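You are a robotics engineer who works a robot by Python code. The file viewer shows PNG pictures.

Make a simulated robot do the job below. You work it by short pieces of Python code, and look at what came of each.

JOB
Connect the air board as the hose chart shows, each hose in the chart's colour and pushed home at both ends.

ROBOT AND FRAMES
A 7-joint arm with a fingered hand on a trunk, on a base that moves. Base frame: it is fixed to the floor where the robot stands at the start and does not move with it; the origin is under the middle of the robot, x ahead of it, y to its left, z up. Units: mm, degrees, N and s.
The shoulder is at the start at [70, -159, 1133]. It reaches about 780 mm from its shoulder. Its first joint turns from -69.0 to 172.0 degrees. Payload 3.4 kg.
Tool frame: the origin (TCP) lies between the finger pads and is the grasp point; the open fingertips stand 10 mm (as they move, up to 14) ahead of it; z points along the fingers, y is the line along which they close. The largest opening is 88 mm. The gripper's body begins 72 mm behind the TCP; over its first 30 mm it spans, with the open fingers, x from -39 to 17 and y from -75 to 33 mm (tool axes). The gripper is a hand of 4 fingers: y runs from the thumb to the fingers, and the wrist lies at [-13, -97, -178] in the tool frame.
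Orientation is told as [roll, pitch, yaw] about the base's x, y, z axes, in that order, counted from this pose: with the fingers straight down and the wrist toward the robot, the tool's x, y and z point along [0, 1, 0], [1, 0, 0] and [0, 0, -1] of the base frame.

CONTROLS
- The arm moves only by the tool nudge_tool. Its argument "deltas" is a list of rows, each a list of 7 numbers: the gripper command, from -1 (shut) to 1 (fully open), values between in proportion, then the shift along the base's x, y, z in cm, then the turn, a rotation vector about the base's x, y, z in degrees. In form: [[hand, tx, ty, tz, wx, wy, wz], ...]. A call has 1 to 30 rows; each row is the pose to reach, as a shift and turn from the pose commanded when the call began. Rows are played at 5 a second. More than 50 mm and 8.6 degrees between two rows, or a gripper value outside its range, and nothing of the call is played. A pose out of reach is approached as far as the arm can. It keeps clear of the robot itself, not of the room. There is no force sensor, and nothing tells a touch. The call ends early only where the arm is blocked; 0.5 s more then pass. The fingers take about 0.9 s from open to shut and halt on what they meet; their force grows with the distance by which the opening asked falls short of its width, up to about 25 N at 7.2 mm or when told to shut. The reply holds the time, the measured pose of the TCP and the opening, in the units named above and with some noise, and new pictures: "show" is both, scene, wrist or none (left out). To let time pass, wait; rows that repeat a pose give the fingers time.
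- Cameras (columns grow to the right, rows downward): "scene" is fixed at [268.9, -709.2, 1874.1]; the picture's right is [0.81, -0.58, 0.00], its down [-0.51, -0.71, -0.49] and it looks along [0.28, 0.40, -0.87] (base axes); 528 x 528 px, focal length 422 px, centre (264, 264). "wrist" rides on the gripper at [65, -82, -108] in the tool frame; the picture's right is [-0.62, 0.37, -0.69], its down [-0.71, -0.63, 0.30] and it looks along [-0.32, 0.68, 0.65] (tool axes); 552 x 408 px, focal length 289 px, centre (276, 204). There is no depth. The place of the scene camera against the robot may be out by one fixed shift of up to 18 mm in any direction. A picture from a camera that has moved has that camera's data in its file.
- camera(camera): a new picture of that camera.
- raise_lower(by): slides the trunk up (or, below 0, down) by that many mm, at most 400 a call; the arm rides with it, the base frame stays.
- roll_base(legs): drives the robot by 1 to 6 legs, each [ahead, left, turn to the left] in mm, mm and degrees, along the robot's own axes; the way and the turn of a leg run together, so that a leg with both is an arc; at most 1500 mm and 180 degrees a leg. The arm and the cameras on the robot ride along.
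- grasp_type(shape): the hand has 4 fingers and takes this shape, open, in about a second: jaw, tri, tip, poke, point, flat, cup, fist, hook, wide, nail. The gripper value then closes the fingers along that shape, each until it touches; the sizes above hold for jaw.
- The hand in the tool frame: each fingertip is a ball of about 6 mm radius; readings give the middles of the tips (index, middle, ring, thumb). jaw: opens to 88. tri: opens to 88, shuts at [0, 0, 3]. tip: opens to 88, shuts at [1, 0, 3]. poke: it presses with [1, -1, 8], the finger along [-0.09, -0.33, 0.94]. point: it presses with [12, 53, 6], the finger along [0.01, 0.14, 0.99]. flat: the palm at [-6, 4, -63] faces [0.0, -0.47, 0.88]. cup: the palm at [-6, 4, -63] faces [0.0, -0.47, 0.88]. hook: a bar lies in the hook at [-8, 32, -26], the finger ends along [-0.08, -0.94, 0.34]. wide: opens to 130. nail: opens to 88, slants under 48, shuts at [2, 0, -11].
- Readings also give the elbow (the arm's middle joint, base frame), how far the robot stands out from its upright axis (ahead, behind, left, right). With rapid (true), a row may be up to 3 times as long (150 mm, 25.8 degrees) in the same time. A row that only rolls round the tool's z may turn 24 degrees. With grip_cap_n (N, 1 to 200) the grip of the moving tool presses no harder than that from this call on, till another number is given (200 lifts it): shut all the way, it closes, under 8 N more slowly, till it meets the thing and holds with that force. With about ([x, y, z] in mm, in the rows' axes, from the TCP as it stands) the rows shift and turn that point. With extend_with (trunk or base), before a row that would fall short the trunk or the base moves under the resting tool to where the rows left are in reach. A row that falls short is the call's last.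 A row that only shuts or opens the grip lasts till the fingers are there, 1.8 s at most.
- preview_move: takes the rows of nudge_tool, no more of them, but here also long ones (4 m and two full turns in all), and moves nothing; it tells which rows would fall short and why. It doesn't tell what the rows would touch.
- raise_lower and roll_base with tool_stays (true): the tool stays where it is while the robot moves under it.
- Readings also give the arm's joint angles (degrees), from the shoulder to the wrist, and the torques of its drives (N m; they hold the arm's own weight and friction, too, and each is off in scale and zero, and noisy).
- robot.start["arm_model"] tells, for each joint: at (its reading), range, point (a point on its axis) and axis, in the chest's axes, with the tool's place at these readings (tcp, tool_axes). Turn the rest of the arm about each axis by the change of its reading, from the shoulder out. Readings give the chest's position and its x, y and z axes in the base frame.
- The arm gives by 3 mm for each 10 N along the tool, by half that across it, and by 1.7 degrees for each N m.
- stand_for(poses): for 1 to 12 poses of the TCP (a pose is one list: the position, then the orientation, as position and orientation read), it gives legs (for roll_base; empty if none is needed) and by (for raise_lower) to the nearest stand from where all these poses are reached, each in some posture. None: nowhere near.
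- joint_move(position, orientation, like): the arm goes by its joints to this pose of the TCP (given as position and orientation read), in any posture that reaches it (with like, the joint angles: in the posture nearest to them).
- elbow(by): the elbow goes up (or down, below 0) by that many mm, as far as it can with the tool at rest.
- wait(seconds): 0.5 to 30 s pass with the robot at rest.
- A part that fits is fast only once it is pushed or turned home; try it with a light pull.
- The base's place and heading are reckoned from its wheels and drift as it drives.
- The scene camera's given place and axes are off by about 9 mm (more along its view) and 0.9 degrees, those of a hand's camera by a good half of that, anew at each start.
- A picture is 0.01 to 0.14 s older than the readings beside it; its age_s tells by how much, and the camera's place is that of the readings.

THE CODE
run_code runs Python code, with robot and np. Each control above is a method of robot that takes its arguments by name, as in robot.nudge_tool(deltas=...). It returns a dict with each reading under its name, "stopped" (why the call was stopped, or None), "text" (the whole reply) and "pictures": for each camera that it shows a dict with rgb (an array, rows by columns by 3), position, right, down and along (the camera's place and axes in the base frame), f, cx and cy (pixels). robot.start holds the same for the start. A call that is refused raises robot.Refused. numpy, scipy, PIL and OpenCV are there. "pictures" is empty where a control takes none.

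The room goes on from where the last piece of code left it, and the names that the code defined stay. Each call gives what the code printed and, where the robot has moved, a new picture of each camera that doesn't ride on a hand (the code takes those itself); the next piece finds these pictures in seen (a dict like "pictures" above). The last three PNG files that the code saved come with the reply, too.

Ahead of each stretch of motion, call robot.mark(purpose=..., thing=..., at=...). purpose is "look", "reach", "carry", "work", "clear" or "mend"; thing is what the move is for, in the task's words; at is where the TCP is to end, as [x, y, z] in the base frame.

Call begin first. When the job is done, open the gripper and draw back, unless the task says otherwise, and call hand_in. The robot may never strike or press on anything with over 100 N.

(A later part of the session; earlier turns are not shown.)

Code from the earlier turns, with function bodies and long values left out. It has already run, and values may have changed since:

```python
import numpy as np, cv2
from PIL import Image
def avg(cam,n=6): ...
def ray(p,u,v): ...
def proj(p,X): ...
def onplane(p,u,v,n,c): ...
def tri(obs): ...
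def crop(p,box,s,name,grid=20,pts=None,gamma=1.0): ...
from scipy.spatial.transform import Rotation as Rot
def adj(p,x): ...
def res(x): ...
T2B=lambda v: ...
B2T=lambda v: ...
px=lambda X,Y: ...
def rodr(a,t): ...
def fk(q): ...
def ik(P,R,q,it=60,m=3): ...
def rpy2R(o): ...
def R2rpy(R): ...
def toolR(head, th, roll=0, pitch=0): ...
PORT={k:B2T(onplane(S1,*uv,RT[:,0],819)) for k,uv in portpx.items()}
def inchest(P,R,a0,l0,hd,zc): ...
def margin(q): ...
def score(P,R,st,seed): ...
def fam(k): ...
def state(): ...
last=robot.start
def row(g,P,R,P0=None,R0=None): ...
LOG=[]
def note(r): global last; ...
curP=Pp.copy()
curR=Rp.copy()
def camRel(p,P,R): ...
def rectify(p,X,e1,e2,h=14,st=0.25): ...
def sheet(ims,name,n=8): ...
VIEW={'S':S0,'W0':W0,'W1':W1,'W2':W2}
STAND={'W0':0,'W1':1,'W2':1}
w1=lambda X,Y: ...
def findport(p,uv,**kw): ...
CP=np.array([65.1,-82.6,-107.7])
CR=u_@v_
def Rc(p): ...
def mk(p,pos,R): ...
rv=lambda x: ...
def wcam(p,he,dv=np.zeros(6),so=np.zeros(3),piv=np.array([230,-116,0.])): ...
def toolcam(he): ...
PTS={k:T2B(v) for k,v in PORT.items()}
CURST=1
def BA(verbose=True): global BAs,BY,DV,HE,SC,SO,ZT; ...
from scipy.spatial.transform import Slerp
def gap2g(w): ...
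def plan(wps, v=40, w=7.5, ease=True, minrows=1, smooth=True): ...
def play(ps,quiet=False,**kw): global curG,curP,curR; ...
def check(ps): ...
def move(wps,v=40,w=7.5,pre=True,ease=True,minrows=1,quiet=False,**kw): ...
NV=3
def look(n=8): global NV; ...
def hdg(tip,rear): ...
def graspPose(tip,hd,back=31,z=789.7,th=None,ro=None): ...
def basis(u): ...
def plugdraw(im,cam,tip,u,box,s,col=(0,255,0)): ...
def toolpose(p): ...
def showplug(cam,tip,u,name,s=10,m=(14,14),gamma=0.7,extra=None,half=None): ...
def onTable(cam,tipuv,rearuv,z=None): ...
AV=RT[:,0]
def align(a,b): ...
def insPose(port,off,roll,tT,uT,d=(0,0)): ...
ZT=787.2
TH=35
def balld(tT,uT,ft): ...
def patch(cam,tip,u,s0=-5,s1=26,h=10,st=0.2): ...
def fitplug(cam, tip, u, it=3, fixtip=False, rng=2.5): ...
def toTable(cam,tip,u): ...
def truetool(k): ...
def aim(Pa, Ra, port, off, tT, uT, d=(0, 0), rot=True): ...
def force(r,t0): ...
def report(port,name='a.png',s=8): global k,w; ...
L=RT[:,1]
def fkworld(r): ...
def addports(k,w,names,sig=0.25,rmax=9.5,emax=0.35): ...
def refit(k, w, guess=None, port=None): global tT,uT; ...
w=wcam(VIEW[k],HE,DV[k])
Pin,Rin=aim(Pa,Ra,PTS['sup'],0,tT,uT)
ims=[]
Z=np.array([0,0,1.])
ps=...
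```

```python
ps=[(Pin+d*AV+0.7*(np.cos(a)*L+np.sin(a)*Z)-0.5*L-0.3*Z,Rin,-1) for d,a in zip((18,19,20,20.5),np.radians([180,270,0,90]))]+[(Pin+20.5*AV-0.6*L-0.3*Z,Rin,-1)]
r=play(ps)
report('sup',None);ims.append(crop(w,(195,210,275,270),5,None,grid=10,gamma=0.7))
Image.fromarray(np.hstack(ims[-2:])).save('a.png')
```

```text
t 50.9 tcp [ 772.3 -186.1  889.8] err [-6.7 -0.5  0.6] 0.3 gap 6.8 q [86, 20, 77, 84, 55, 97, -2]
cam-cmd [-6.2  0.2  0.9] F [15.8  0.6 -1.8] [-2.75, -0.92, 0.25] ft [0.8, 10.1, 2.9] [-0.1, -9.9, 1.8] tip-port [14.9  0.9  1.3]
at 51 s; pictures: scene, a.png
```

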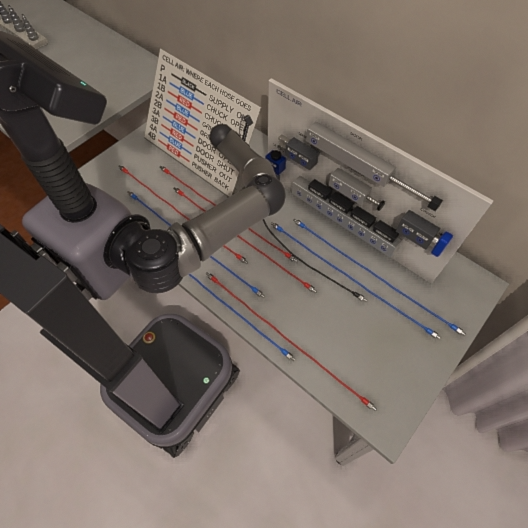

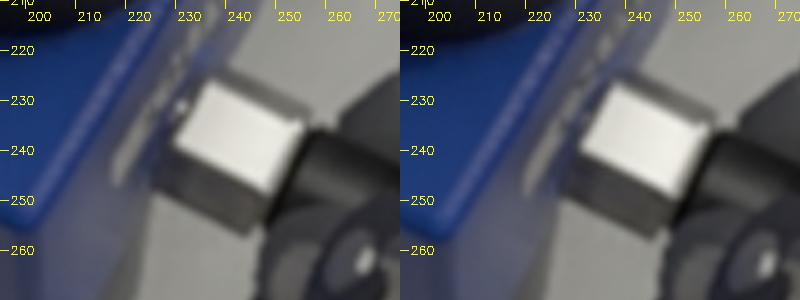

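```python
robot.mark(purpose='work',thing='light pull on the black plug in SUPPLY OUT',at=[float(x) for x in Pin+5*AV])
r=play([(Pin+d*AV-0.2*L,Rin,-1) for d in (15,10,7,4.5)])
report('sup',None);ims.append(crop(w,(195,210,275,270),5,None,grid=10,gamma=0.7))
Image.fromarray(np.hstack(ims[-2:])).save('a.png')
```

```text
t 52.2 tcp [ 766.9 -183.7  889. ] err [ 4.   1.5 -0.5] 0.3 gap 6.3 q [86, 20, 77, 87, 55, 98, 0]
cam-cmd [ 3.3  0.9 -1.6] F [-9.9 -1.3 -0.4] [1.34, 1.04, -0.12] ft [1.1, 9.4, 3.3] [5.2, -9.4, 2.2] tip-port [ 8.5  2.1 -0.6]
at 52 s; pictures: scene, a.png
```

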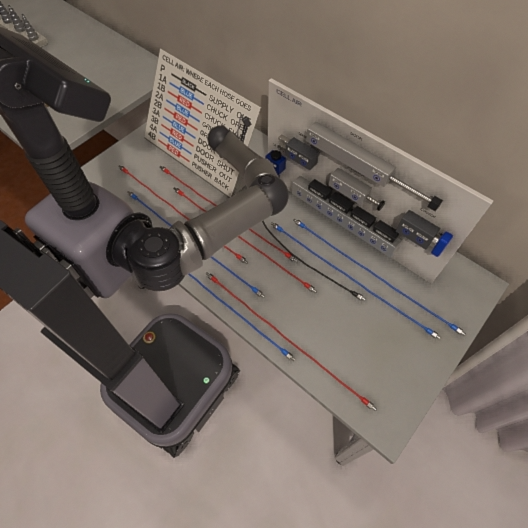

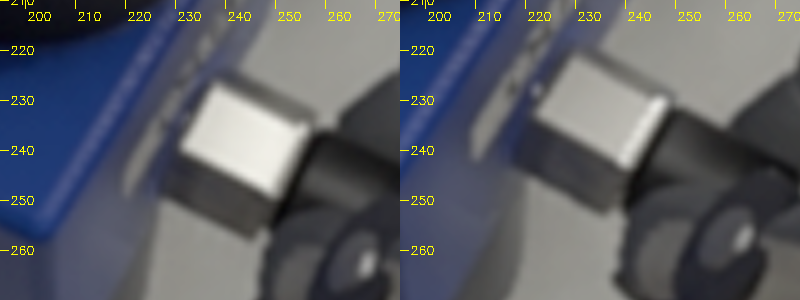

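```python
r=play([(Pin+d*AV-0.2*L,Rin,-1) for d in (2.5,1)])
report('sup',None);ims.append(crop(w,(195,210,275,270),5,None,grid=10,gamma=0.7))
Image.fromarray(np.hstack(ims[-2:])).save('a.png')
```

```text
t 52.9 tcp [ 764.4 -184.9  889.2] err [ 5.   0.3 -0.3] 0.4 gap 6.2 q [86, 21, 76, 88, 55, 98, 0]
cam-cmd [ 4.8 -0.8  0.4] F [-12.7  -1.8  -0.1] [1.77, 1.32, -0.17] ft [1.0, 8.7, 2.5] [5.2, -9.4, 2.2] tip-port [6.4 0.4 1.5]
at 53 s; pictures: scene, a.png
```

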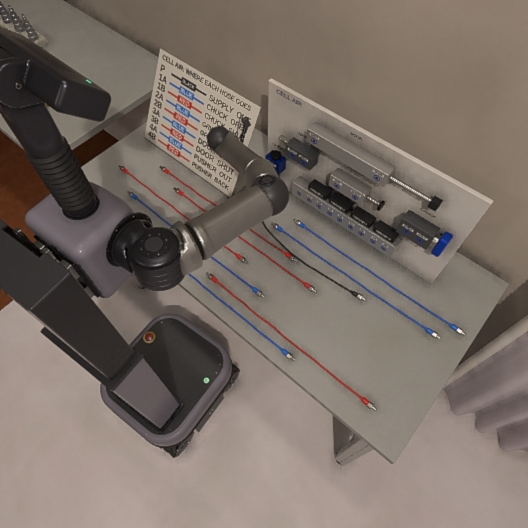

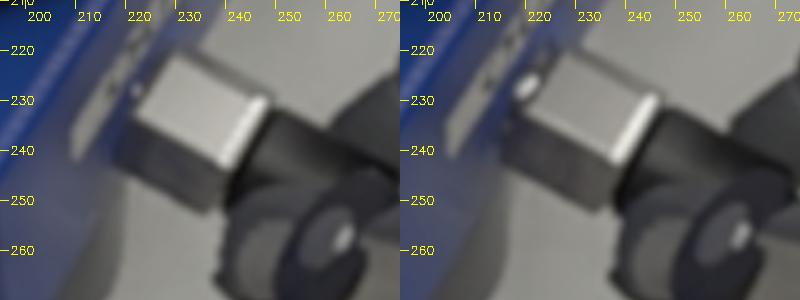

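```python
robot.mark(purpose='work',thing='push the black plug home in SUPPLY OUT',at=[float(x) for x in Pin+20*AV])
ps=[(Pin+d*AV-0.3*L,Rin,-1) for d in (7,13,17)]+[(Pin+d*AV+0.7*(np.cos(a)*L+np.sin(a)*Z)-0.6*L-0.3*Z,Rin,-1) for d,a in zip((19,20,21,22),np.radians([180,270,0,90]))]+[(Pin+22*AV-0.6*L-0.3*Z,Rin,-1)]
r=play(ps)
report('sup',None);ims.append(crop(w,(195,210,275,270),5,None,grid=10,gamma=0.7))
Image.fromarray(np.hstack([ims[-4],ims[-1]])).save('a.png')
crop(w,(212,215,262,260),16,'b.png',grid=5,gamma=0.6)
```

```text
t 54.6 tcp [ 773.2 -186.9  891. ] err [-7.3 -1.3  1.8] 0.3 gap 6.3 q [86, 20, 76, 83, 55, 97, -2]
cam-cmd [-8.5  0.   1. ] F [15.9  3.  -3.4] [-2.46, -1.48, 0.07] ft [1.6, 8.4, 2.7] [-3.0, -8.4, 1.9] tip-port [14.1  0.7  1.4]
at 55 s; pictures: scene, a.png, b.png
```

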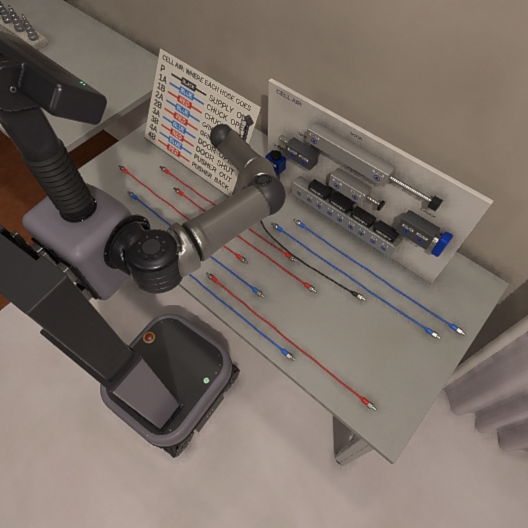

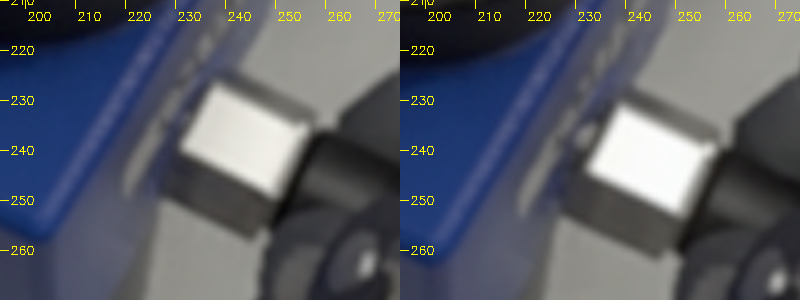

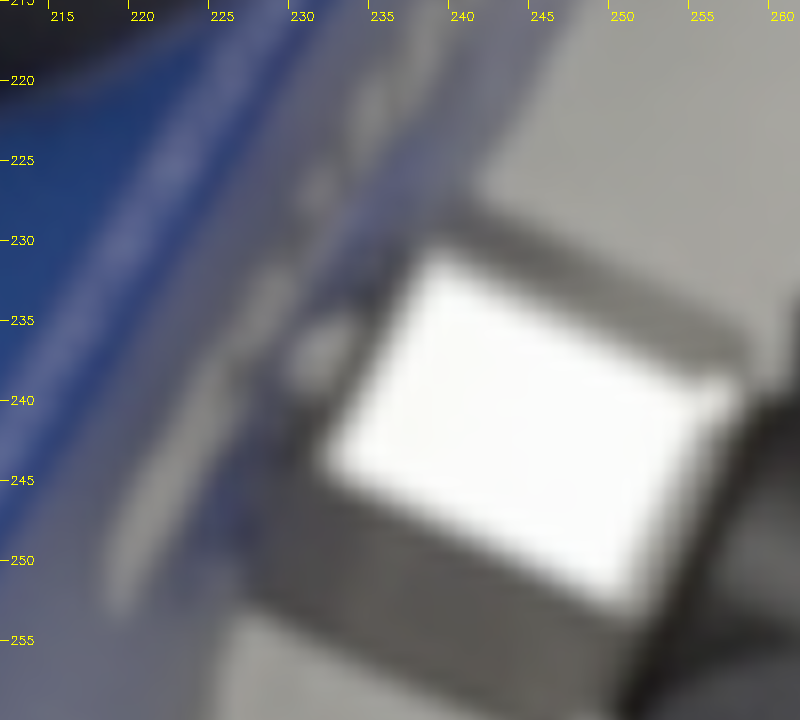

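```python
c=Pin+22*AV-1.7*L+1.1*Z
ps=[(c+0.6*(np.cos(a)*L+np.sin(a)*Z),Rin,-1) for a in np.radians([270,180,90,0])]+[(c,Rin,-1)]
r=play(ps)
report('sup',None);ims.append(crop(w,(195,210,275,270),5,None,grid=10,gamma=0.7))
crop(w,(212,215,262,260),14,'b.png',grid=5,gamma=0.6)
```

```text
t 55.9 tcp [ 775.6 -188.1  892.4] err [-4.9 -1.4  1.8] 0.3 gap 7.1 q [87, 20, 76, 83, 55, 97, -2]
cam-cmd [-7.2  0.8  1.4] F [13.4  2.8 -3.8] [-1.95, -1.34, 0.08] ft [1.2, 6.8, 1.9] [-2.3, -10.2, 1.4] tip-port [15.4  0.3  3.3]
at 56 s; pictures: scene, b.png
```

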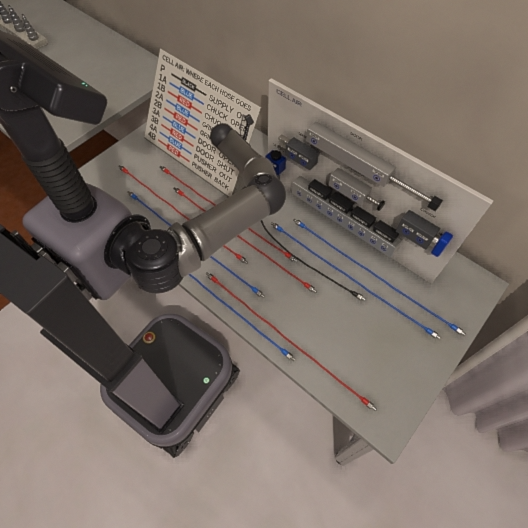

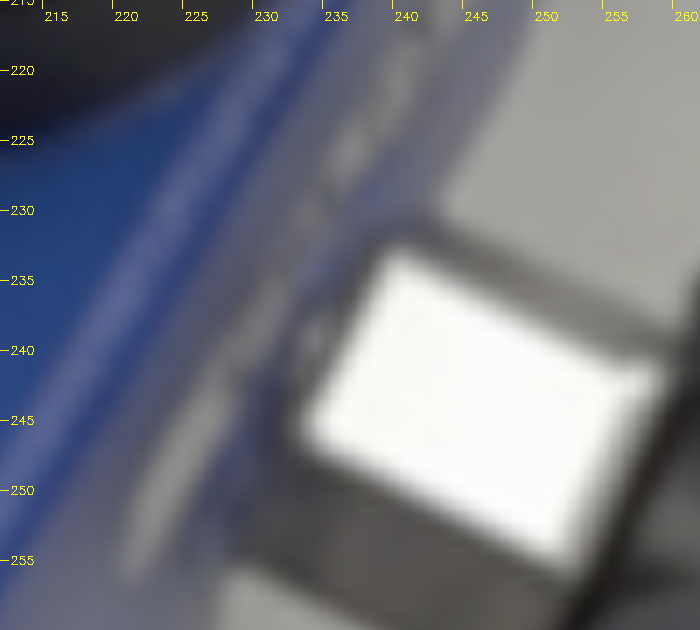

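```python
G=np.array([0.4,0,2.3]);HOME=12.0
Rg=toolR(0,TH,8)
def gripAt(port,s,R): return np.array(port)+(HOME-s)*AV-R@G
Pg=gripAt(PTS['sup'],31.5,Rg)
robot.mark(purpose='mend',thing='black plug in SUPPLY OUT: pinch again on its axis',at=[float(x) for x in Pg])
r=play([(curP-4*AV,curR,-1),(curP-7*AV,curR,-0.4),(Pg,Rg,-0.4),(Pg,Rg,-0.4)]);t0=np.array(r['joint torques'])
k,w=look()
addports(k,w,['P','1A']);BA(False);w=wcam(VIEW[k],HE,DV.get(k,np.zeros(6)));Pa,Ra=truetool(k);print(B2T(Pa-curP).round(1),B2T(PTS['sup']).round(1))
showplug(w,PTS['sup']+HOME*AV,AV,'a.png',s=10,extra=[proj(w,PTS['sup']),proj(toolcam(HE),G)])
_=crop(w,(210,205,262,260),14,'b.png',grid=5,gamma=0.6)
```

```text
t 57.3 tcp [ 772.  -185.2  888.6] err [ 0.7  0.  -0.6] 0.2 gap 28.9 q [87, 20, 74, 87, 52, 97, 1]
P [-0.5  0. ] 0.38 skip; 1A [-0.5 -0.1] 0.27 ; 
[-0.9  1.4 -0.7] [ 792.6 -185.   887.5]
at 57 s; pictures: scene, a.png, b.png
```

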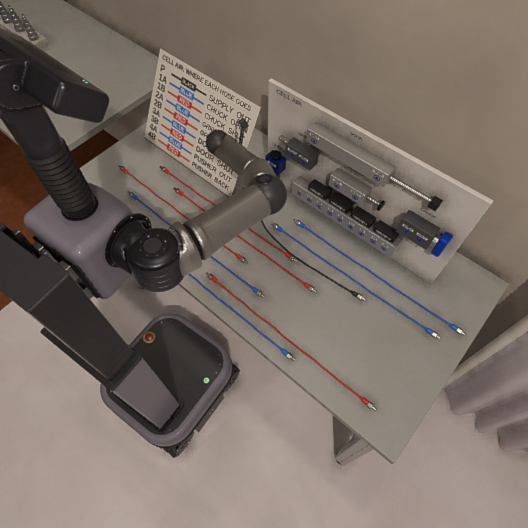

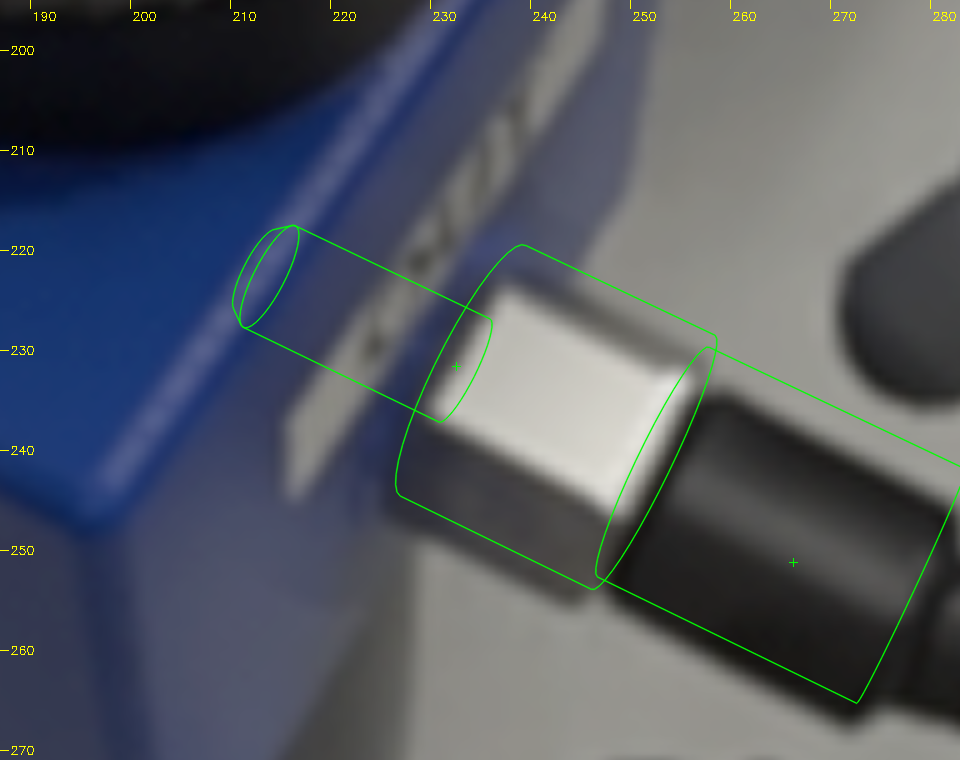

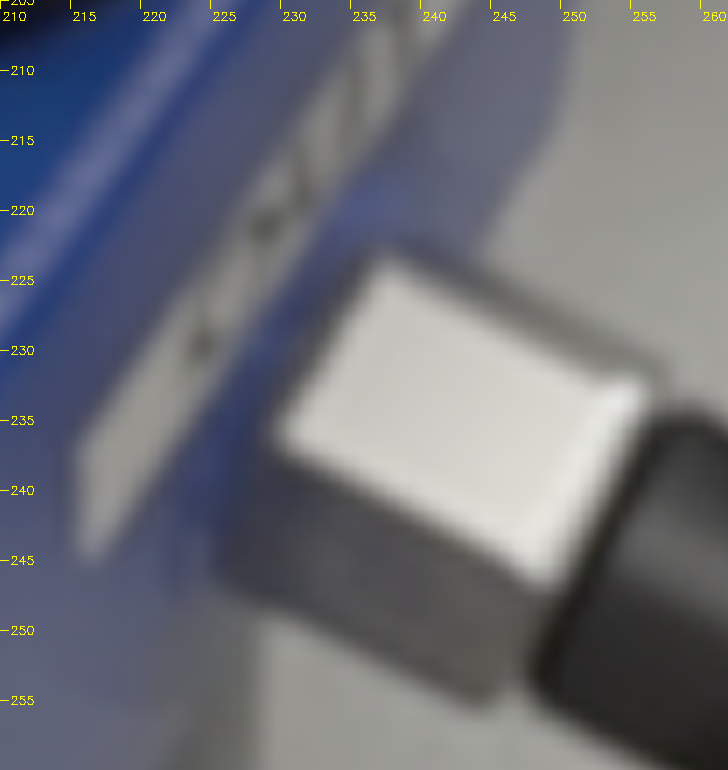

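```python
w_home=w
i0=crop(w,(205,205,275,262),8,None,grid=10,gamma=0.6)
robot.mark(purpose='work',thing='push the black plug home in SUPPLY OUT',at=[float(x) for x in Pg+8*AV])
tT=G+31.5*Rg.T@AV;uT=Rg.T@AV
r=play([(Pg,Rg,-1)]);t0=np.array(r['joint torques']);print(r['fingertips'])
r=play([(Pg+d*AV,Rg,-1) for d in (3,6,8.5)])
report('sup',None);i1=crop(w,(205,205,275,262),8,None,grid=10,gamma=0.6)
Image.fromarray(np.hstack([i0,i1])).save('a.png')
```

```text
t 59.3 tcp [ 772.2 -185.3  888.6] err [ 0.9 -0.  -0.6] 0.2 gap 10.7 q [87, 20, 74, 87, 52, 97, 1]
[[0.6, 10.1, 2.6], [-7.3, -3.5, -46.8], [-21.3, -5.8, -52.2], [-0.3, -8.9, 1.6]]
t 60.2 tcp [ 775.  -186.   889.5] err [-4.8 -0.8  0.3] 0.5 gap 10.7 q [87, 19, 74, 86, 52, 96, 0]
cam-cmd [-5.5 -1.  -0.1] F [12.8  1.4  0.2] [-2.48, -0.76, 0.09] ft [0.7, 10.9, 3.3] [-1.1, -9.5, 1.0] tip-port [14.9 -1.  -0.2]
at 60 s; pictures: scene, a.png
```

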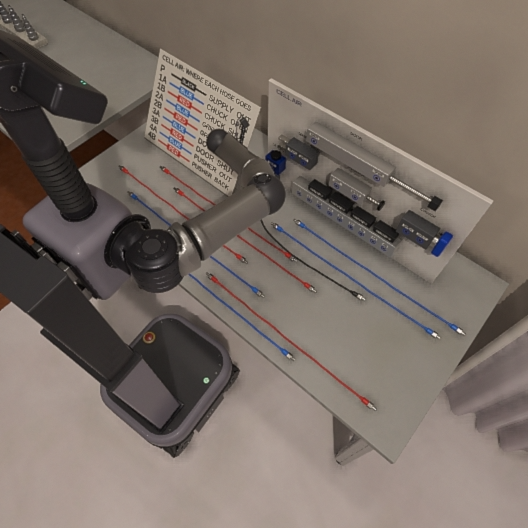

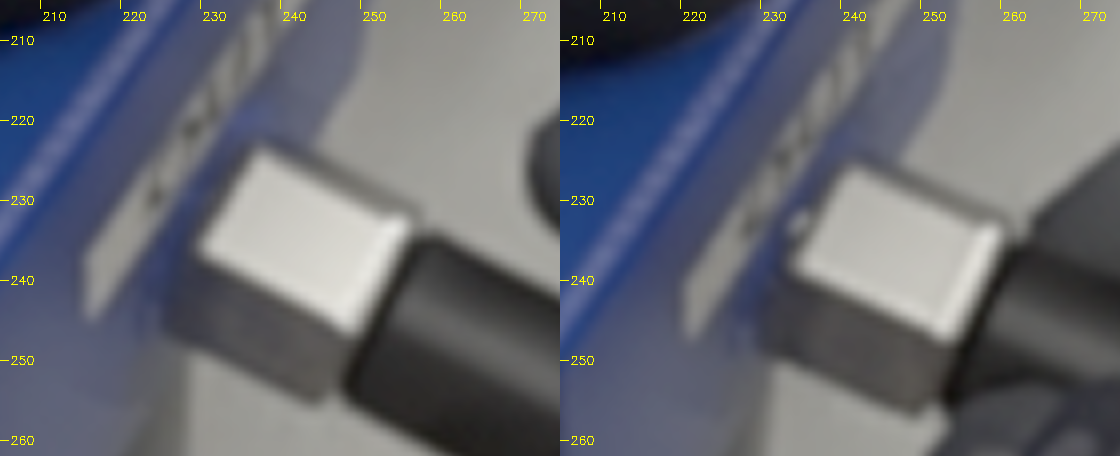

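```python
robot.mark(purpose='clear',thing='black plug in SUPPLY OUT',at=[float(x) for x in Pg-10*AV+30*Z])
r=play([(Pg+3*AV,Rg,-1),(Pg+2*AV,Rg,-0.4),(Pg+1*AV,Rg,-0.4)])
k,w=look();i1=crop(w,(205,205,275,262),8,None,grid=10,gamma=0.6)
Image.fromarray(np.hstack([i0,i1])).save('a.png')
Sa=avg('scene',10);Sc=dict(SC);Sc['rgb']=Sa['rgb'];crop(Sc,(250,200,400,320),7,'b.png',gamma=0.8,grid=10)
```

```text
t 61.4 tcp [ 773.7 -185.6  888.6] err [ 1.3 -0.3 -0.6] 0.3 gap 27.0 q [87, 20, 74, 87, 52, 97, 1]
at 61 s; pictures: scene, a.png, b.png
```

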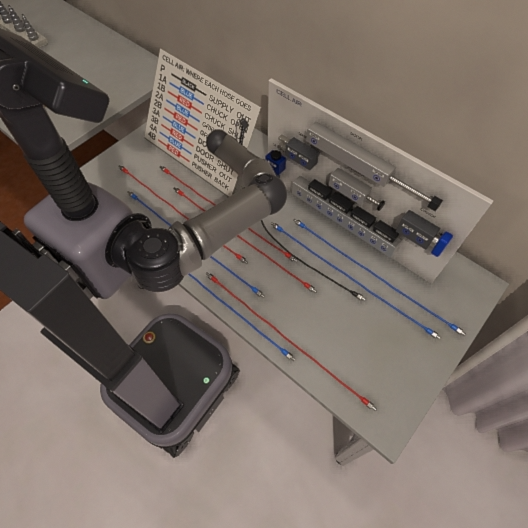

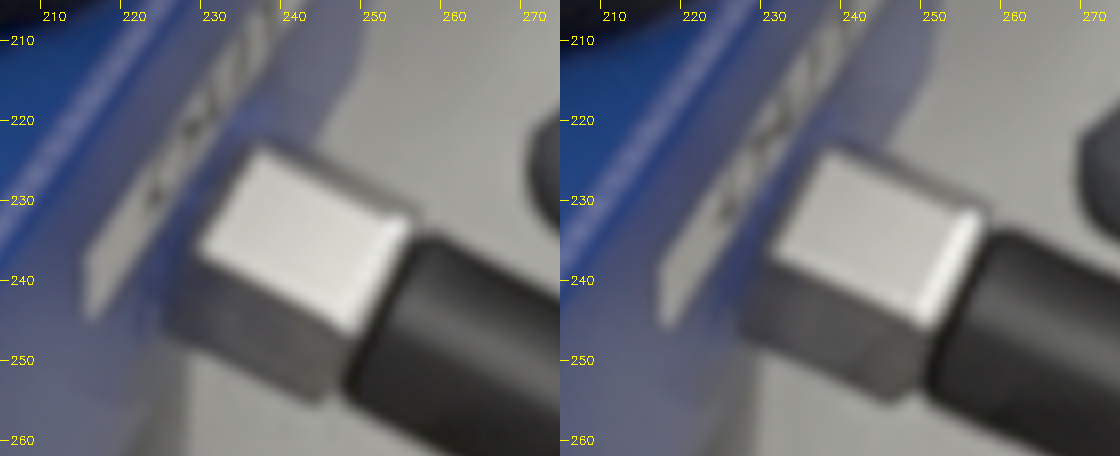

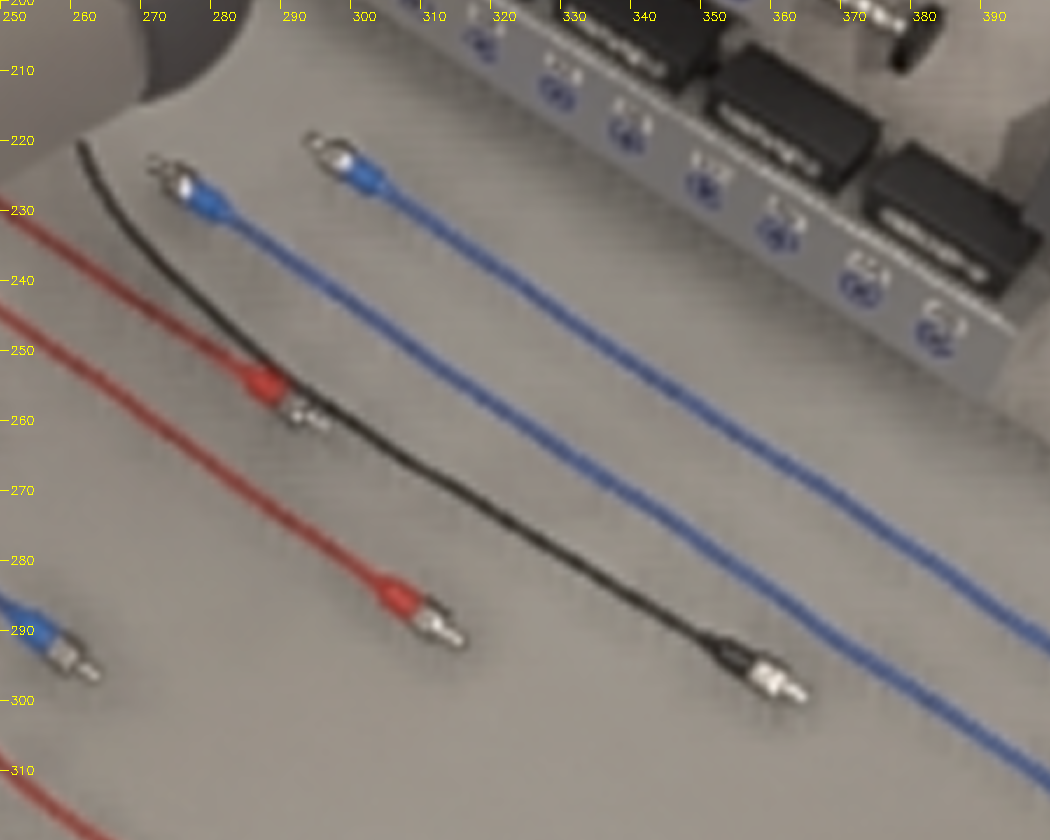

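```python
def face(a,pts):
    X=np.array([B2T(onplane(SC,*px(*p),AV,a)) for p in pts]);return X[:,1].min(),X[:,1].max(),X[:,2].min(),X[:,2].max()
BOX={}
for nm,a,pts in [('door',794.5,[(318,175),(800,450),(775,515),(305,250)]),('pusher',794,[(455,450),(660,570),(640,640),(445,520)]),('gripper',792.5,[(195,270),(340,350),(330,420),(185,335)]),
  ('chuck',792.5,[(880,715),(1065,830),(1030,895),(850,785)]),('supply',792.5,[(65,335),(140,385),(140,445),(65,400)]),('manifold',792.4,[(228,492),(838,880),(820,935),(222,550)]),
  ('valves',797,[(325,515),(830,820),(825,850)]),('doorrod',800,[(810,465),(1085,620),(1080,662)]),('pushrod',800,[(670,580),(755,610),(740,660)]),('disc',785,[(1100,830),(1135,860),(1095,940),(1060,915)]),('jaws',803,[(145,225),(195,255),(185,300)])]:
    f=face(a,pts);BOX[nm]=(np.array([a,f[0],f[2]]),np.array([850,f[1],f[3]]));print(nm,a,np.round(f))
BOX['supply'][1][2]+=15
BOX['board']=(np.array([832,-745,780]),np.array([850,-130,1150]))
HS=[('wrist',[-13,-97,-178],40),('w2',[-13,-65,-135],36),('palm',[-11,-30,-95],32),('palm2',[-11,8,-85],29),('cam',[68,-89,-114],16),('stalk',[30,-80,-125],8),('thenar',[0,-35,-60],20),('knuck',[-2,32,-30],15),('thumb',[0,-28,-18],12)]
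def clear(P,R):
    best=(1e9,)
    for nm,c,rad in HS:
        X=B2T(P+R@np.array(c,float))
        for b,(lo,hi) in BOX.items():
            d=np.linalg.norm(np.maximum(0,np.maximum(lo-X,X-hi)))-rad
            if d<best[0]: best=(round(float(d),1),nm,b)
        e=np.array([148,263.])/301.8;v=np.array([X[0]-684,X[2]-780]);s=np.clip(v@e,0,302);n=np.linalg.norm(v-s*e)*(1 if (v[1]*e[0]-v[0]*e[1])>0 or s>301 else 0)
        d=np.hypot(n,max(0,-104-X[1],X[1]-311))-rad
        if d<best[0]: best=(round(float(d),1),nm,'chart')
    return best
def pathclear(ps): return min(clear(P,R) for P,R,g in ps)
def scenePlug(tipuv,rearuv):
    t,u=onTable(SC,tipuv,rearuv);return t,u,hdg(t,t-u)
tip,u,hd=scenePlug((365.3,299.7),(350,291.8));print(B2T(tip),hd)
P,R=graspPose(tip,hd,z=788.8,back=31);print(B2T(P),clear(P,R))
Ph=P+T2B([-12,0,35]);print(clear(Ph,R))
GO=-0.42
wps=[(curP+T2B([-18,0,28]),curR,GO),(T2B([690,-330,925]),toolR(-25,TH,3),GO),(T2B([640,-540,860]),toolR(-75,TH,-2),GO),(Ph,R,GO)]
ps=plan(wps,v=40);print(len(ps),pathclear(ps),check(ps))
```

```text
door 794.5 [-534. -295. 1062. 1108.]
pusher 794 [-497. -387.  956. 1004.]
gripper 792.5 [-321. -235.  972. 1021.]
chuck 792.5 [-697. -607.  950. 1000.]
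supply 792.5 [-211. -160.  876.  922.]
manifold 792.4 [-627. -268.  840.  887.]
valves 797 [-611. -323.  895.  915.]
doorrod 800 [-666. -538. 1079. 1100.]
pushrod 800 [-541. -499.  974. 1007.]
disc 785 [-729. -707.  959. 1020.]
jaws 803 [-230. -200.  981. 1012.]
[ 659.08423777 -640.79629077  787.55183922] -80.80347162288983
[ 654.25397347 -608.47309966  788.8       ] (18.4, 'wrist', 'valves')
(27.0, 'wrist', 'pusher')
15 (27.0, 'wrist', 'pusher') every row is in reach
at 61 s; pictures: scene
```

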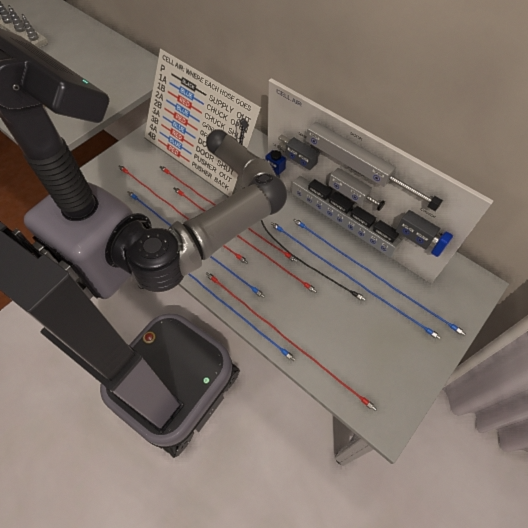

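```python
Ph=P+T2B([-2,0,30]);wps[-1]=(Ph,R,GO)
ps=plan(wps,v=40);print(pathclear(ps))
robot.mark(purpose='reach',thing='right plug of the black hose',at=[float(x) for x in P])
r=play(ps);print(r['fingertips'])
def seePlug(tip,u,guess=None,name='a.png',new=True,s=8):
    global k,w
    if new: k,w=look()
    if guess is not None:
        t2=onplane(w,*guess[0],[0,0,1],ZT)
        if len(guess)>1: tip,u=onTable(w,*guess)
        else: tip=t2
    t1,u1=toTable(w,*fitplug(w,tip,u))
    print('plug',B2T(t1).round(1),round(hdg(t1,t1-u1),1),'moved',B2T(t1-tip).round(1))
    im=showplug(w,t1,u1,name,s=s,half=(50,40))
    return t1,u1
tip1,u1=seePlug(tip,u)
_=crop(w,(0,0,552,408),1.6,'b.png',grid=40,pts=proj(w,[PTS[k] for k in PORT]))
```

```text
(17.1, 'wrist', 'pusher')
t 65.0 tcp [ 653.3 -608.8  818.7] err [ 1.  -0.3 -0.1] 0.2 gap 28.2 q [87, 45, 45, 57, 90, 95, 19]
[[0.6, 20.1, 2.7], [-7.0, -3.6, -40.0], [-20.8, -5.9, -45.7], [-0.2, -18.6, 1.7]]
plug [ 662.2 -635.9  787.6] -79.9 moved [3.1 4.9 0. ]
at 65 s; pictures: scene, a.png, b.png
```

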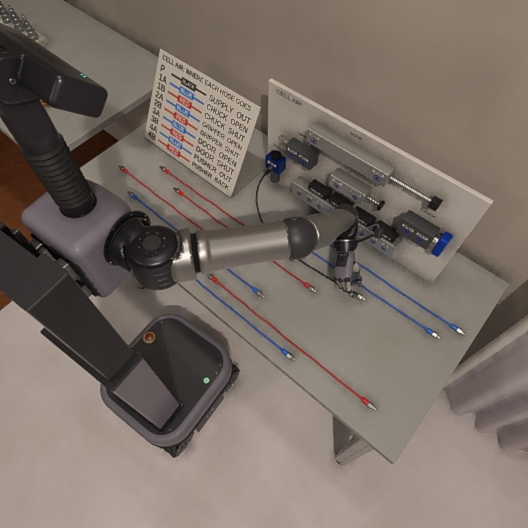

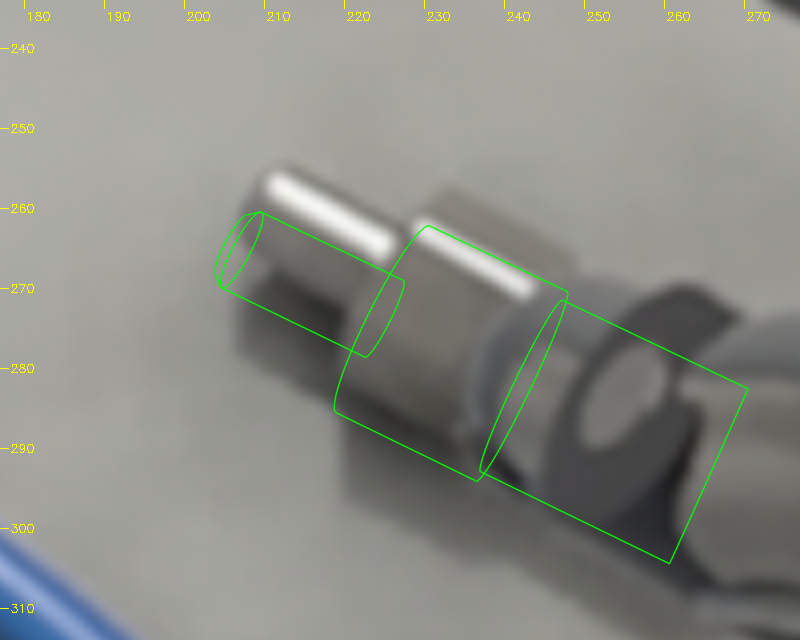

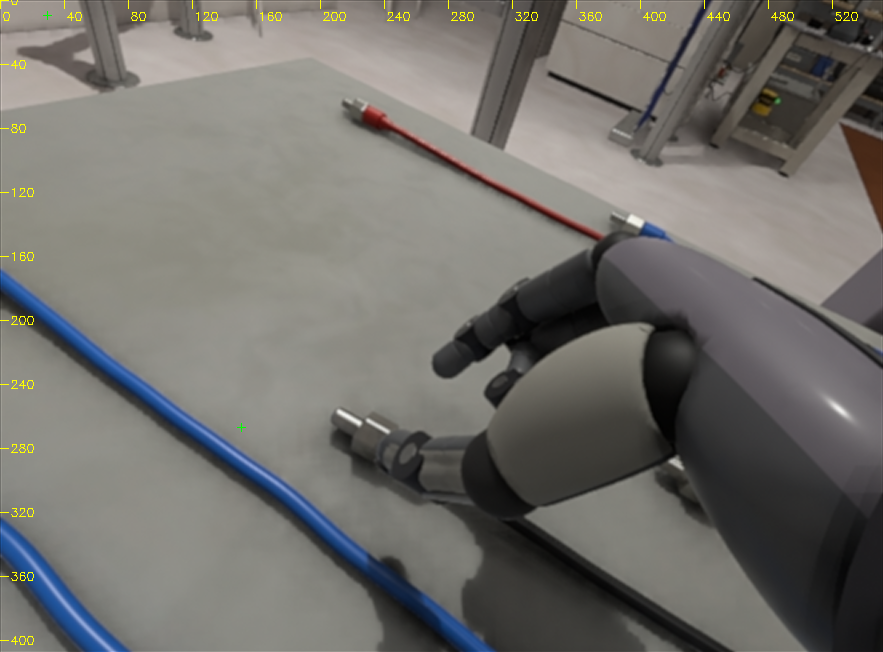

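```python
def seePlug(tip,u,guess=None,name='a.png',new=True,s=8,fix=False):
    global k,w
    if new: k,w=look()
    t00=tip.copy()
    if guess is not None:
        if len(guess)>1: tip,u=onTable(w,*guess)
        else: tip=onplane(w,*guess[0],[0,0,1],ZT)
    t1,u1=toTable(w,*fitplug(w,tip,u,fixtip=fix))
    print('plug',B2T(t1).round(1),round(hdg(t1,t1-u1),1),'moved',B2T(t1-t00).round(1))
    global IM
    IM=showplug(w,t1,u1,name,s=s,half=(44,36))
    return t1,u1
ZT=787.2
tip1,u1=seePlug(tip,u,[(209.5,259.3)],None,new=False,fix=True);i0=IM
Pa,Ra=truetool(k);print('cam-cmd',B2T(Pa-curP).round(1));t0=np.array(last['joint torques'])
P,R=graspPose(tip1,hdg(tip1,tip1-u1),z=788.6,back=31)
r=play([(P+[0,0,17],R,GO),(P+[0,0,6],R,GO),(P,R,GO)]);print(r['fingertips'],np.round(r['joint torques']-t0,2))
k,w=look();Pa,Ra=truetool(k);print('cam-cmd',B2T(Pa-curP).round(1),[B2T(Pa+Ra@np.array(r['fingertips'][i])).round(1) for i in (0,3)])
i1=showplug(w,tip1,u1,None,s=8,half=(44,36),extra=[proj(toolcam(HE),G)])
Image.fromarray(np.hstack([i0,i1])).save('a.png')
```

```text
plug [ 657.9 -636.8  787.2] -83.8 moved [-1.2  4.  -0.4]
cam-cmd [-0.6  3.  -0.2]
t 66.2 tcp [ 657.2 -602.8  790.7] err [2.4 1.5 2.1] 0.2 gap 28.7 q [79, 38, 47, 44, 94, 94, 16]
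[[0.6, 20.1, 2.7], [-7.0, -3.6, -40.0], [-20.8, -5.9, -45.7], [1.8, -19.2, 1.6]] [-1.93  1.56 -1.27  0.35  0.32 -0.55 -0.11]
cam-cmd [1.  2.8 1.1] [array([ 635.9, -605.7,  788.9]), array([ 675.1, -601.7,  788.4])]
at 66 s; pictures: scene, a.png
```

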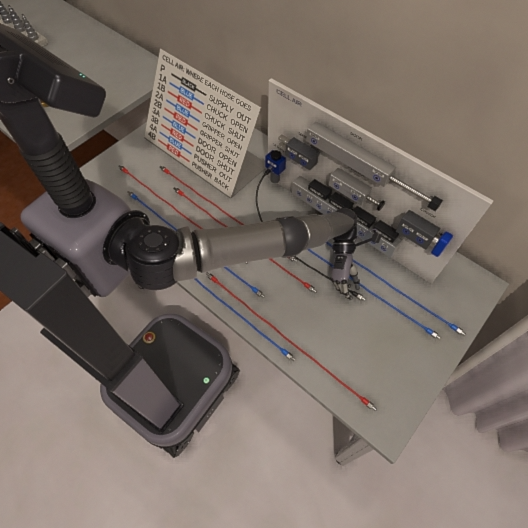

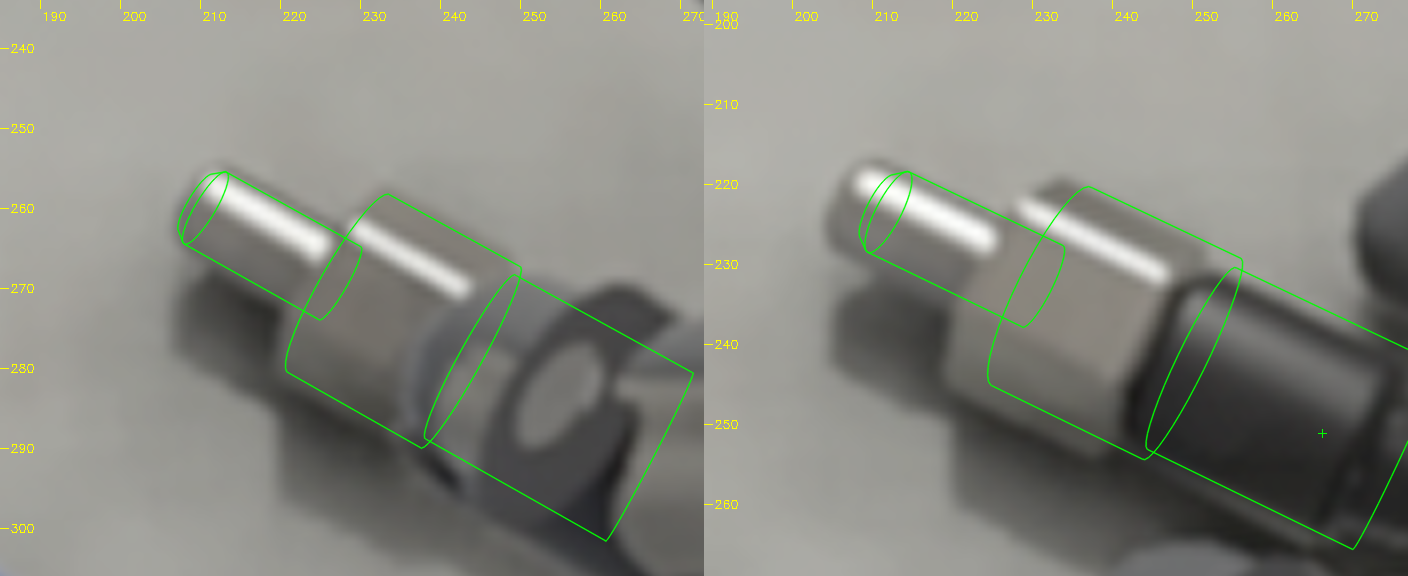

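```python
D1=[];D2=[]
for kk,p in VIEW.items():
    if 'read' in p:
        Pt=np.array(p['read']['position']);Rt=rpy2R(p['read']['orientation']);Pc,Rcm=p['cmd'];P_,R_=toolpose(p)
        d1=Rt.T@(P_-Pt);d2=Rt.T@(Pt-Pc)
        a1=Rot.from_matrix(Rt.T@R_).as_rotvec(degrees=True);a2=Rot.from_matrix(Rcm.T@Rt).as_rotvec(degrees=True)
        D1.append(np.r_[d1,a1]);D2.append(np.r_[d2,a2])
        if kk in ('W3','W4','W8','W9','W13','W14','W18','W22','W23','W34','W36','W37'): print(kk,D1[-1].round(2),D2[-1].round(2))
D1=np.array(D1);print(len(D1),D1.mean(0).round(2),D1.std(0).round(2));print(list(VIEW)[-3:])
```

```text
W3 [-1.13  0.49  1.47 -0.11  0.04  0.02] [-0.25 -0.79 -2.31  0.06  0.1   0.28]
W4 [-0.09  1.45  0.38 -0.03  0.    0.15] [ 0.41 -1.72 -0.16 -0.    0.4  -0.19]
W8 [-0.52  1.29  0.71 -0.01 -0.   -0.17] [-0.11 -1.74 -0.94  0.16 -0.21  0.12]
W9 [ 1.24 -0.79  0.87 -0.07 -0.06  0.05] [-1.57  0.06  0.86 -0.12  0.2  -0.  ]
W13 [ 0.91 -0.84  0.37 -0.1   0.1   0.02] [ 0.75  0.65  0.45  0.01  0.2  -0.02]
W14 [-1.62 -0.49  0.03 -0.05 -0.04  0.23] [ 0.48 -0.5  -0.21  0.03  0.18 -0.17]
W18 [-0.71  1.05  0.08 -0.19  0.13  0.01] [-0.08 -1.36 -6.92  0.32  0.14  0.04]
W22 [-1.98  1.38  0.07 -0.24 -0.08  0.11] [-0.68 -0.41  0.23  0.18  0.05  0.07]
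W23 [-0.82 -0.65 -0.03 -0.05  0.04 -0.06] [-0.35  1.21  0.82 -0.01  0.21  0.07]
W34 [-2.47 -2.   -0.59  0.01 -0.03  0.08] [-3.03  1.3  -4.31 -0.1  -0.01  0.26]
W36 [-0.73  0.27 -0.11 -0.11  0.14  0.03] [-3.76  0.75 -3.09 -0.11 -0.41 -0.2 ]
W37 [-2.55 -0.42 -0.82  0.05  0.11  0.08] [ 0.77  0.43  1.2   0.03 -0.13 -0.22]
37 [-0.93 -0.15 -0.06 -0.06  0.06  0.04] [1.1  0.93 0.76 0.09 0.08 0.09]
['W37', 'W38', 'W39']
at 66 s; pictures: none, as the robot has not moved
```

```python
CPN=CP+np.array([-0.93,-0.15,-0.06])
def fuse(p):
    if 'raw' not in p: p['raw']=(p['position'].copy(),Rc(p))
    pos,Rr=p['raw'];R_=Rr@CR.T;Pc_=pos-R_@CPN
    if 'read' in p:
        Pt=np.array(p['read']['position']);Rt=rpy2R(p['read']['orientation'])@rv([-0.06,0.06,0.04])
        Rf=Rot.from_matrix([R_,Rt]).mean().as_matrix();Pf=(Pc_+Pt)/2
        if np.linalg.norm(Pf-p['cmd'][0])<2.0 and not p.get('contact'): Pf=(Pf+p['cmd'][0])/2
    else: Pf,Rf=Pc_,R_
    p['position']=Pf+Rf@CP;p['right'],p['down'],p['along']=(Rf@CR).T
for kk,p in VIEW.items():
    if kk!='S': fuse(p)
def look(n=8,contact=False):
    global NV
    p=avg('wrist',n);k='W%d'%NV;NV+=1;VIEW[k]=p;STAND[k]=CURST;p['cmd']=(curP.copy(),curR.copy());p['read']=dict(LOG[-1]);p['name']=k;p['contact']=contact;fuse(p)
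    return k,wcam(p,HE)
BA()
w=wcam(VIEW[k],HE);ZT=787.3
tip1,u1=seePlug(tip1,u1,[(206.8,221.5)],'a.png',new=False,fix=True)
Pa,Ra=truetool(k);print(B2T(Pa-curP).round(1),balld(Ra.T@(tip1-Pa),Ra.T@u1,last['fingertips']))
```

```text
cost 31.6 n 140 scene [ 11.07  12.29 -11.44   0.36  -0.61   0.93] HE [-0.44  3.18 -0.49  0.   -0.06 -0.14] +- [0.43 0.52 0.88 0.16 0.12 0.12] ZT 787.7 1.3 yaw 15.03 SO [-0.7  3.   0.4]
  W0 [-0.    0.02  0.13  0.01 -0.03  0.01]
  W1 [-0.15 -0.22 -0.06 -0.04  0.03 -0.03]
  W14 [-0.16  0.11  0.05 -0.02 -0.    0.02]
  W2 [ 0.45 -0.08 -0.14  0.02 -0.01 -0.03]
  W22 [-0.06  0.34 -0.32  0.03  0.01  0.02]
  W23 [ 0.29 -0.67  0.31 -0.03 -0.02 -0.  ]
  W3 [-0.37 -0.31  0.01 -0.02  0.01  0.02]
  W35 [-0.16  0.09 -0.19  0.02  0.01 -0.01]
  W4 [ 0.54  0.1   0.48  0.01 -0.03 -0.01]
  W8 [-0.36  0.57 -0.21  0.02  0.02 -0.01]
{'1A': [792.8, -333.7, 852.4], '1B': [792.7, -369.7, 852.4], '2A': [792.7, -409.6, 852.4], '2B': [792.6, -445.6, 852.4], '3A': [792.6, -485.4, 852.4], '3B': [792.6, -521.3, 852.5], '4A': [792.5, -561.4, 852.4], '4B': [792.4, -597.4, 852.4], 'P': [792.9, -294.5, 852.5], 'cL': [792.5, -631.2, 968.3], 'cR': [792.5, -671.4, 968.3], 'dL': [795.5, -318.8, 1079.7], 'dR': [795.2, -509.7, 1079.7], 'gL': [792.5, -259.1, 987.1], 'gR': [792.5, -296.6, 987.1], 'pL': [794.6, -409.9, 974.5], 'pR': [794.6, -470.2, 974.5], 'sup': [793.4, -184.9, 888.0]}
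{'P': [0.4, 0.5, 0.8], '4B': [1.0, 0.8, 0.8], 'sup': [0.5, 0.4, 0.7], 'dR': [2.1, 1.4, 1.5]}
plug [ 658.7 -640.3  787.3] -84.2 moved [ 0.8 -3.5  0.1]
[1.7 1.8 1.8] [(35.6, 18.7), (35.6, 20.9)]
at 66 s; pictures: a.png
```

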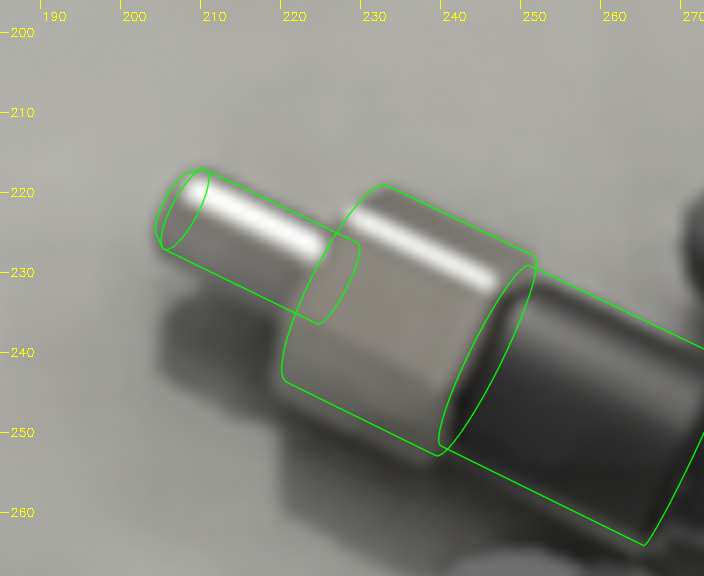

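```python
P,R=graspPose(tip1+T2B([0.4,0,0]),hdg(tip1,tip1-u1),z=789.2,back=30.5)
r=play([(P+[0,0,2.5],R,GO),(P,R,GO),(P,R,-1)],grip_cap_n=20);print(r['fingertips'])
def inhand(tip,u,guess=None,fix=False,name='a.png',new=True):
    global k,w,tT,uT
    if new: k,w=look(contact=True)
    t1,u1=seePlug(tip,u,guess,name,new=False,fix=fix)
    Pa,Ra=truetool(k);tT=Ra.T@(t1-Pa);uT=Ra.T@u1
    f=np.array(last['fingertips'])
    print('defl',B2T(Pa-curP).round(1),'tT',tT.round(1),uT.round(3),balld(tT,uT,f),'ball z',[round(float((Pa+Ra@f[i])[2]),1) for i in (0,3)],f[0],f[3])
inhand(tip1,u1)
```

```text
t 68.7 tcp [ 657.3 -608.4  789.7] err [ 1.1 -0.2  0.5] 0.3 gap 8.9 q [78, 38, 47, 42, 94, 93, 16]
[[0.9, 10.0, 2.4], [-7.4, -3.1, -44.5], [-20.8, -6.0, -49.7], [2.1, -9.1, 1.7]]
plug [ 657.4 -642.1  787.3] -86.9 moved [-1.3 -1.7  0. ]
defl [0.4 0.2 1.1] tT [25.9  2.5 22.1] [0.815 0.047 0.577] [(31.4, 9.1), (31.7, 10.5)] ball z [789.4, 789.7] [ 0.9 10.   2.4] [ 2.1 -9.1  1.7]
at 69 s; pictures: scene, a.png
```

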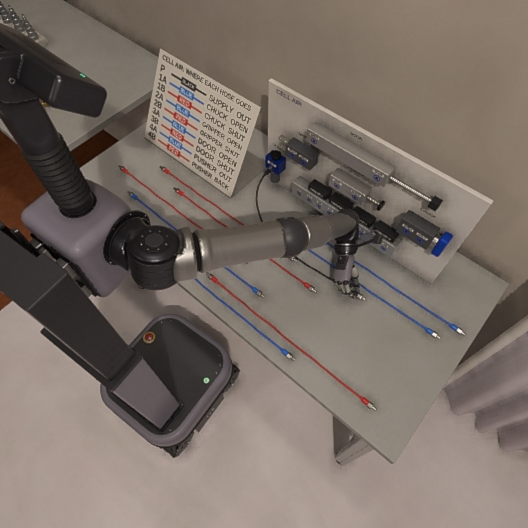

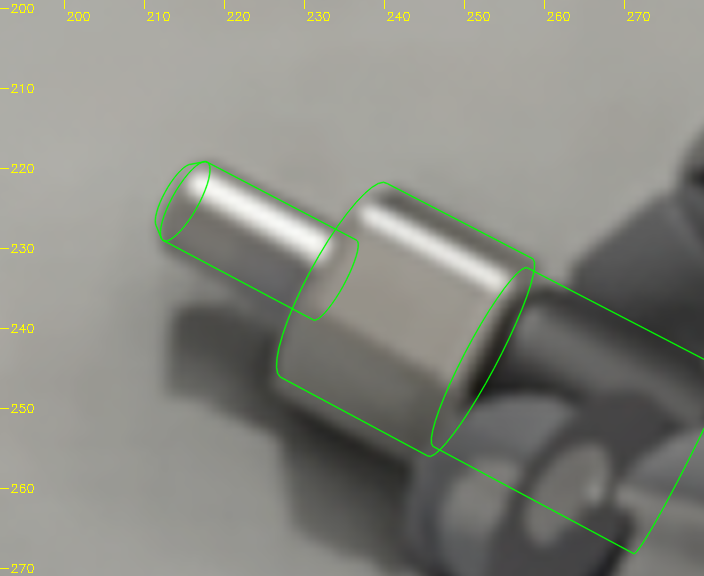

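```python
def held():
    f=np.array(last['fingertips']);return np.linalg.norm(f[0]-f[3])>14
def carry(portname,roll,via,off=12,v=32,lift=22,what=''):
    global t0
    P,R=insPose(PTS[portname],off,roll,tT,uT)
    sl=Slerp([0,1],Rot.from_matrix([curR,R]))
    wps=[(curP+[0,0,lift],curR,-1)]+[(T2B(p),sl(s).as_matrix(),-1) for p,s in via]+[(P-18*AV+4*Z,sl(0.97).as_matrix(),-1),(P,R,-1)]
    ps=plan(wps,v=v);c=pathclear(ps);t=check(ps);print(len(ps),'rows',c,t)
    assert c[0]>4 and 'fall short' not in t
    robot.mark(purpose='carry',thing=what,at=[float(x) for x in P])
    r=play(ps);t0=np.array(r['joint torques']);print(r['fingertips'][0],r['fingertips'][3],'held' if held() else 'LOST')
def lineup(portname,guess=None,new=True,others=(),fix=False):
    global k,w,Pin,Rin,tT,uT
    if new:
        k,w=look();addports(k,w,[portname]+list(others));BA(False)
    Pa,Ra=refit(k,w,guess);w=wcam(VIEW[k],HE,DV.get(k,np.zeros(6)))
    Pin,Rin=aim(Pa,Ra,PTS[portname],0,tT,uT)
    print('tip-port',B2T(Pa+Ra@tT-PTS[portname]).round(1),'port',B2T(PTS[portname]).round(1),balld(tT,uT,last['fingertips']))
    c=proj(w,Pa+Ra@tT);box=(int(c[0]-50),int(c[1]-36),int(c[0]+56),int(c[1]+44))
    im=crop(w,box,7,None,grid=10,gamma=0.7,pts=[proj(w,PTS[portname])]);plugdraw(im,w,Pa+Ra@tT,Ra@uT,np.array(box),7)
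    ov=cv2.resize(w['rgb'],(758,560),interpolation=cv2.INTER_CUBIC)
    Image.fromarray(np.hstack([im,ov])).save('a.png')
carry('P',0,[([655,-540,870],0.2),([690,-380,890],0.7)],what='black hose plug to port P')
lineup('P',others=['1A','1B','2A'])
```

```text
15 rows (8.7, 'wrist', 'pusher') every row is in reach
t 72.5 tcp [ 746.  -292.4  855. ] err [-0.9  1.2 -0.6] 0.4 gap 8.8 q [101, 25, 43, 100, 55, 83, 12]
[1.0, 10.8, 3.3] [1.7, -9.8, 1.7] held
P [-0.1 -0.1] 0.08 ; 1A [-0.2  0.2] 0.17 ; 1B [0.1 0.2] 0.22 ; 2A [0.6 0. ] 0.29 ; 
refit moved [ 4.  -1.5  0. ] dir [ 0.996 -0.093 -0.   ]
tip-port [-8.6 -1.  -0.1] port [ 792.9 -294.5  852.4] [(33.9, 11.4), (37.0, 9.4)]
at 74 s; pictures: scene, a.png
```

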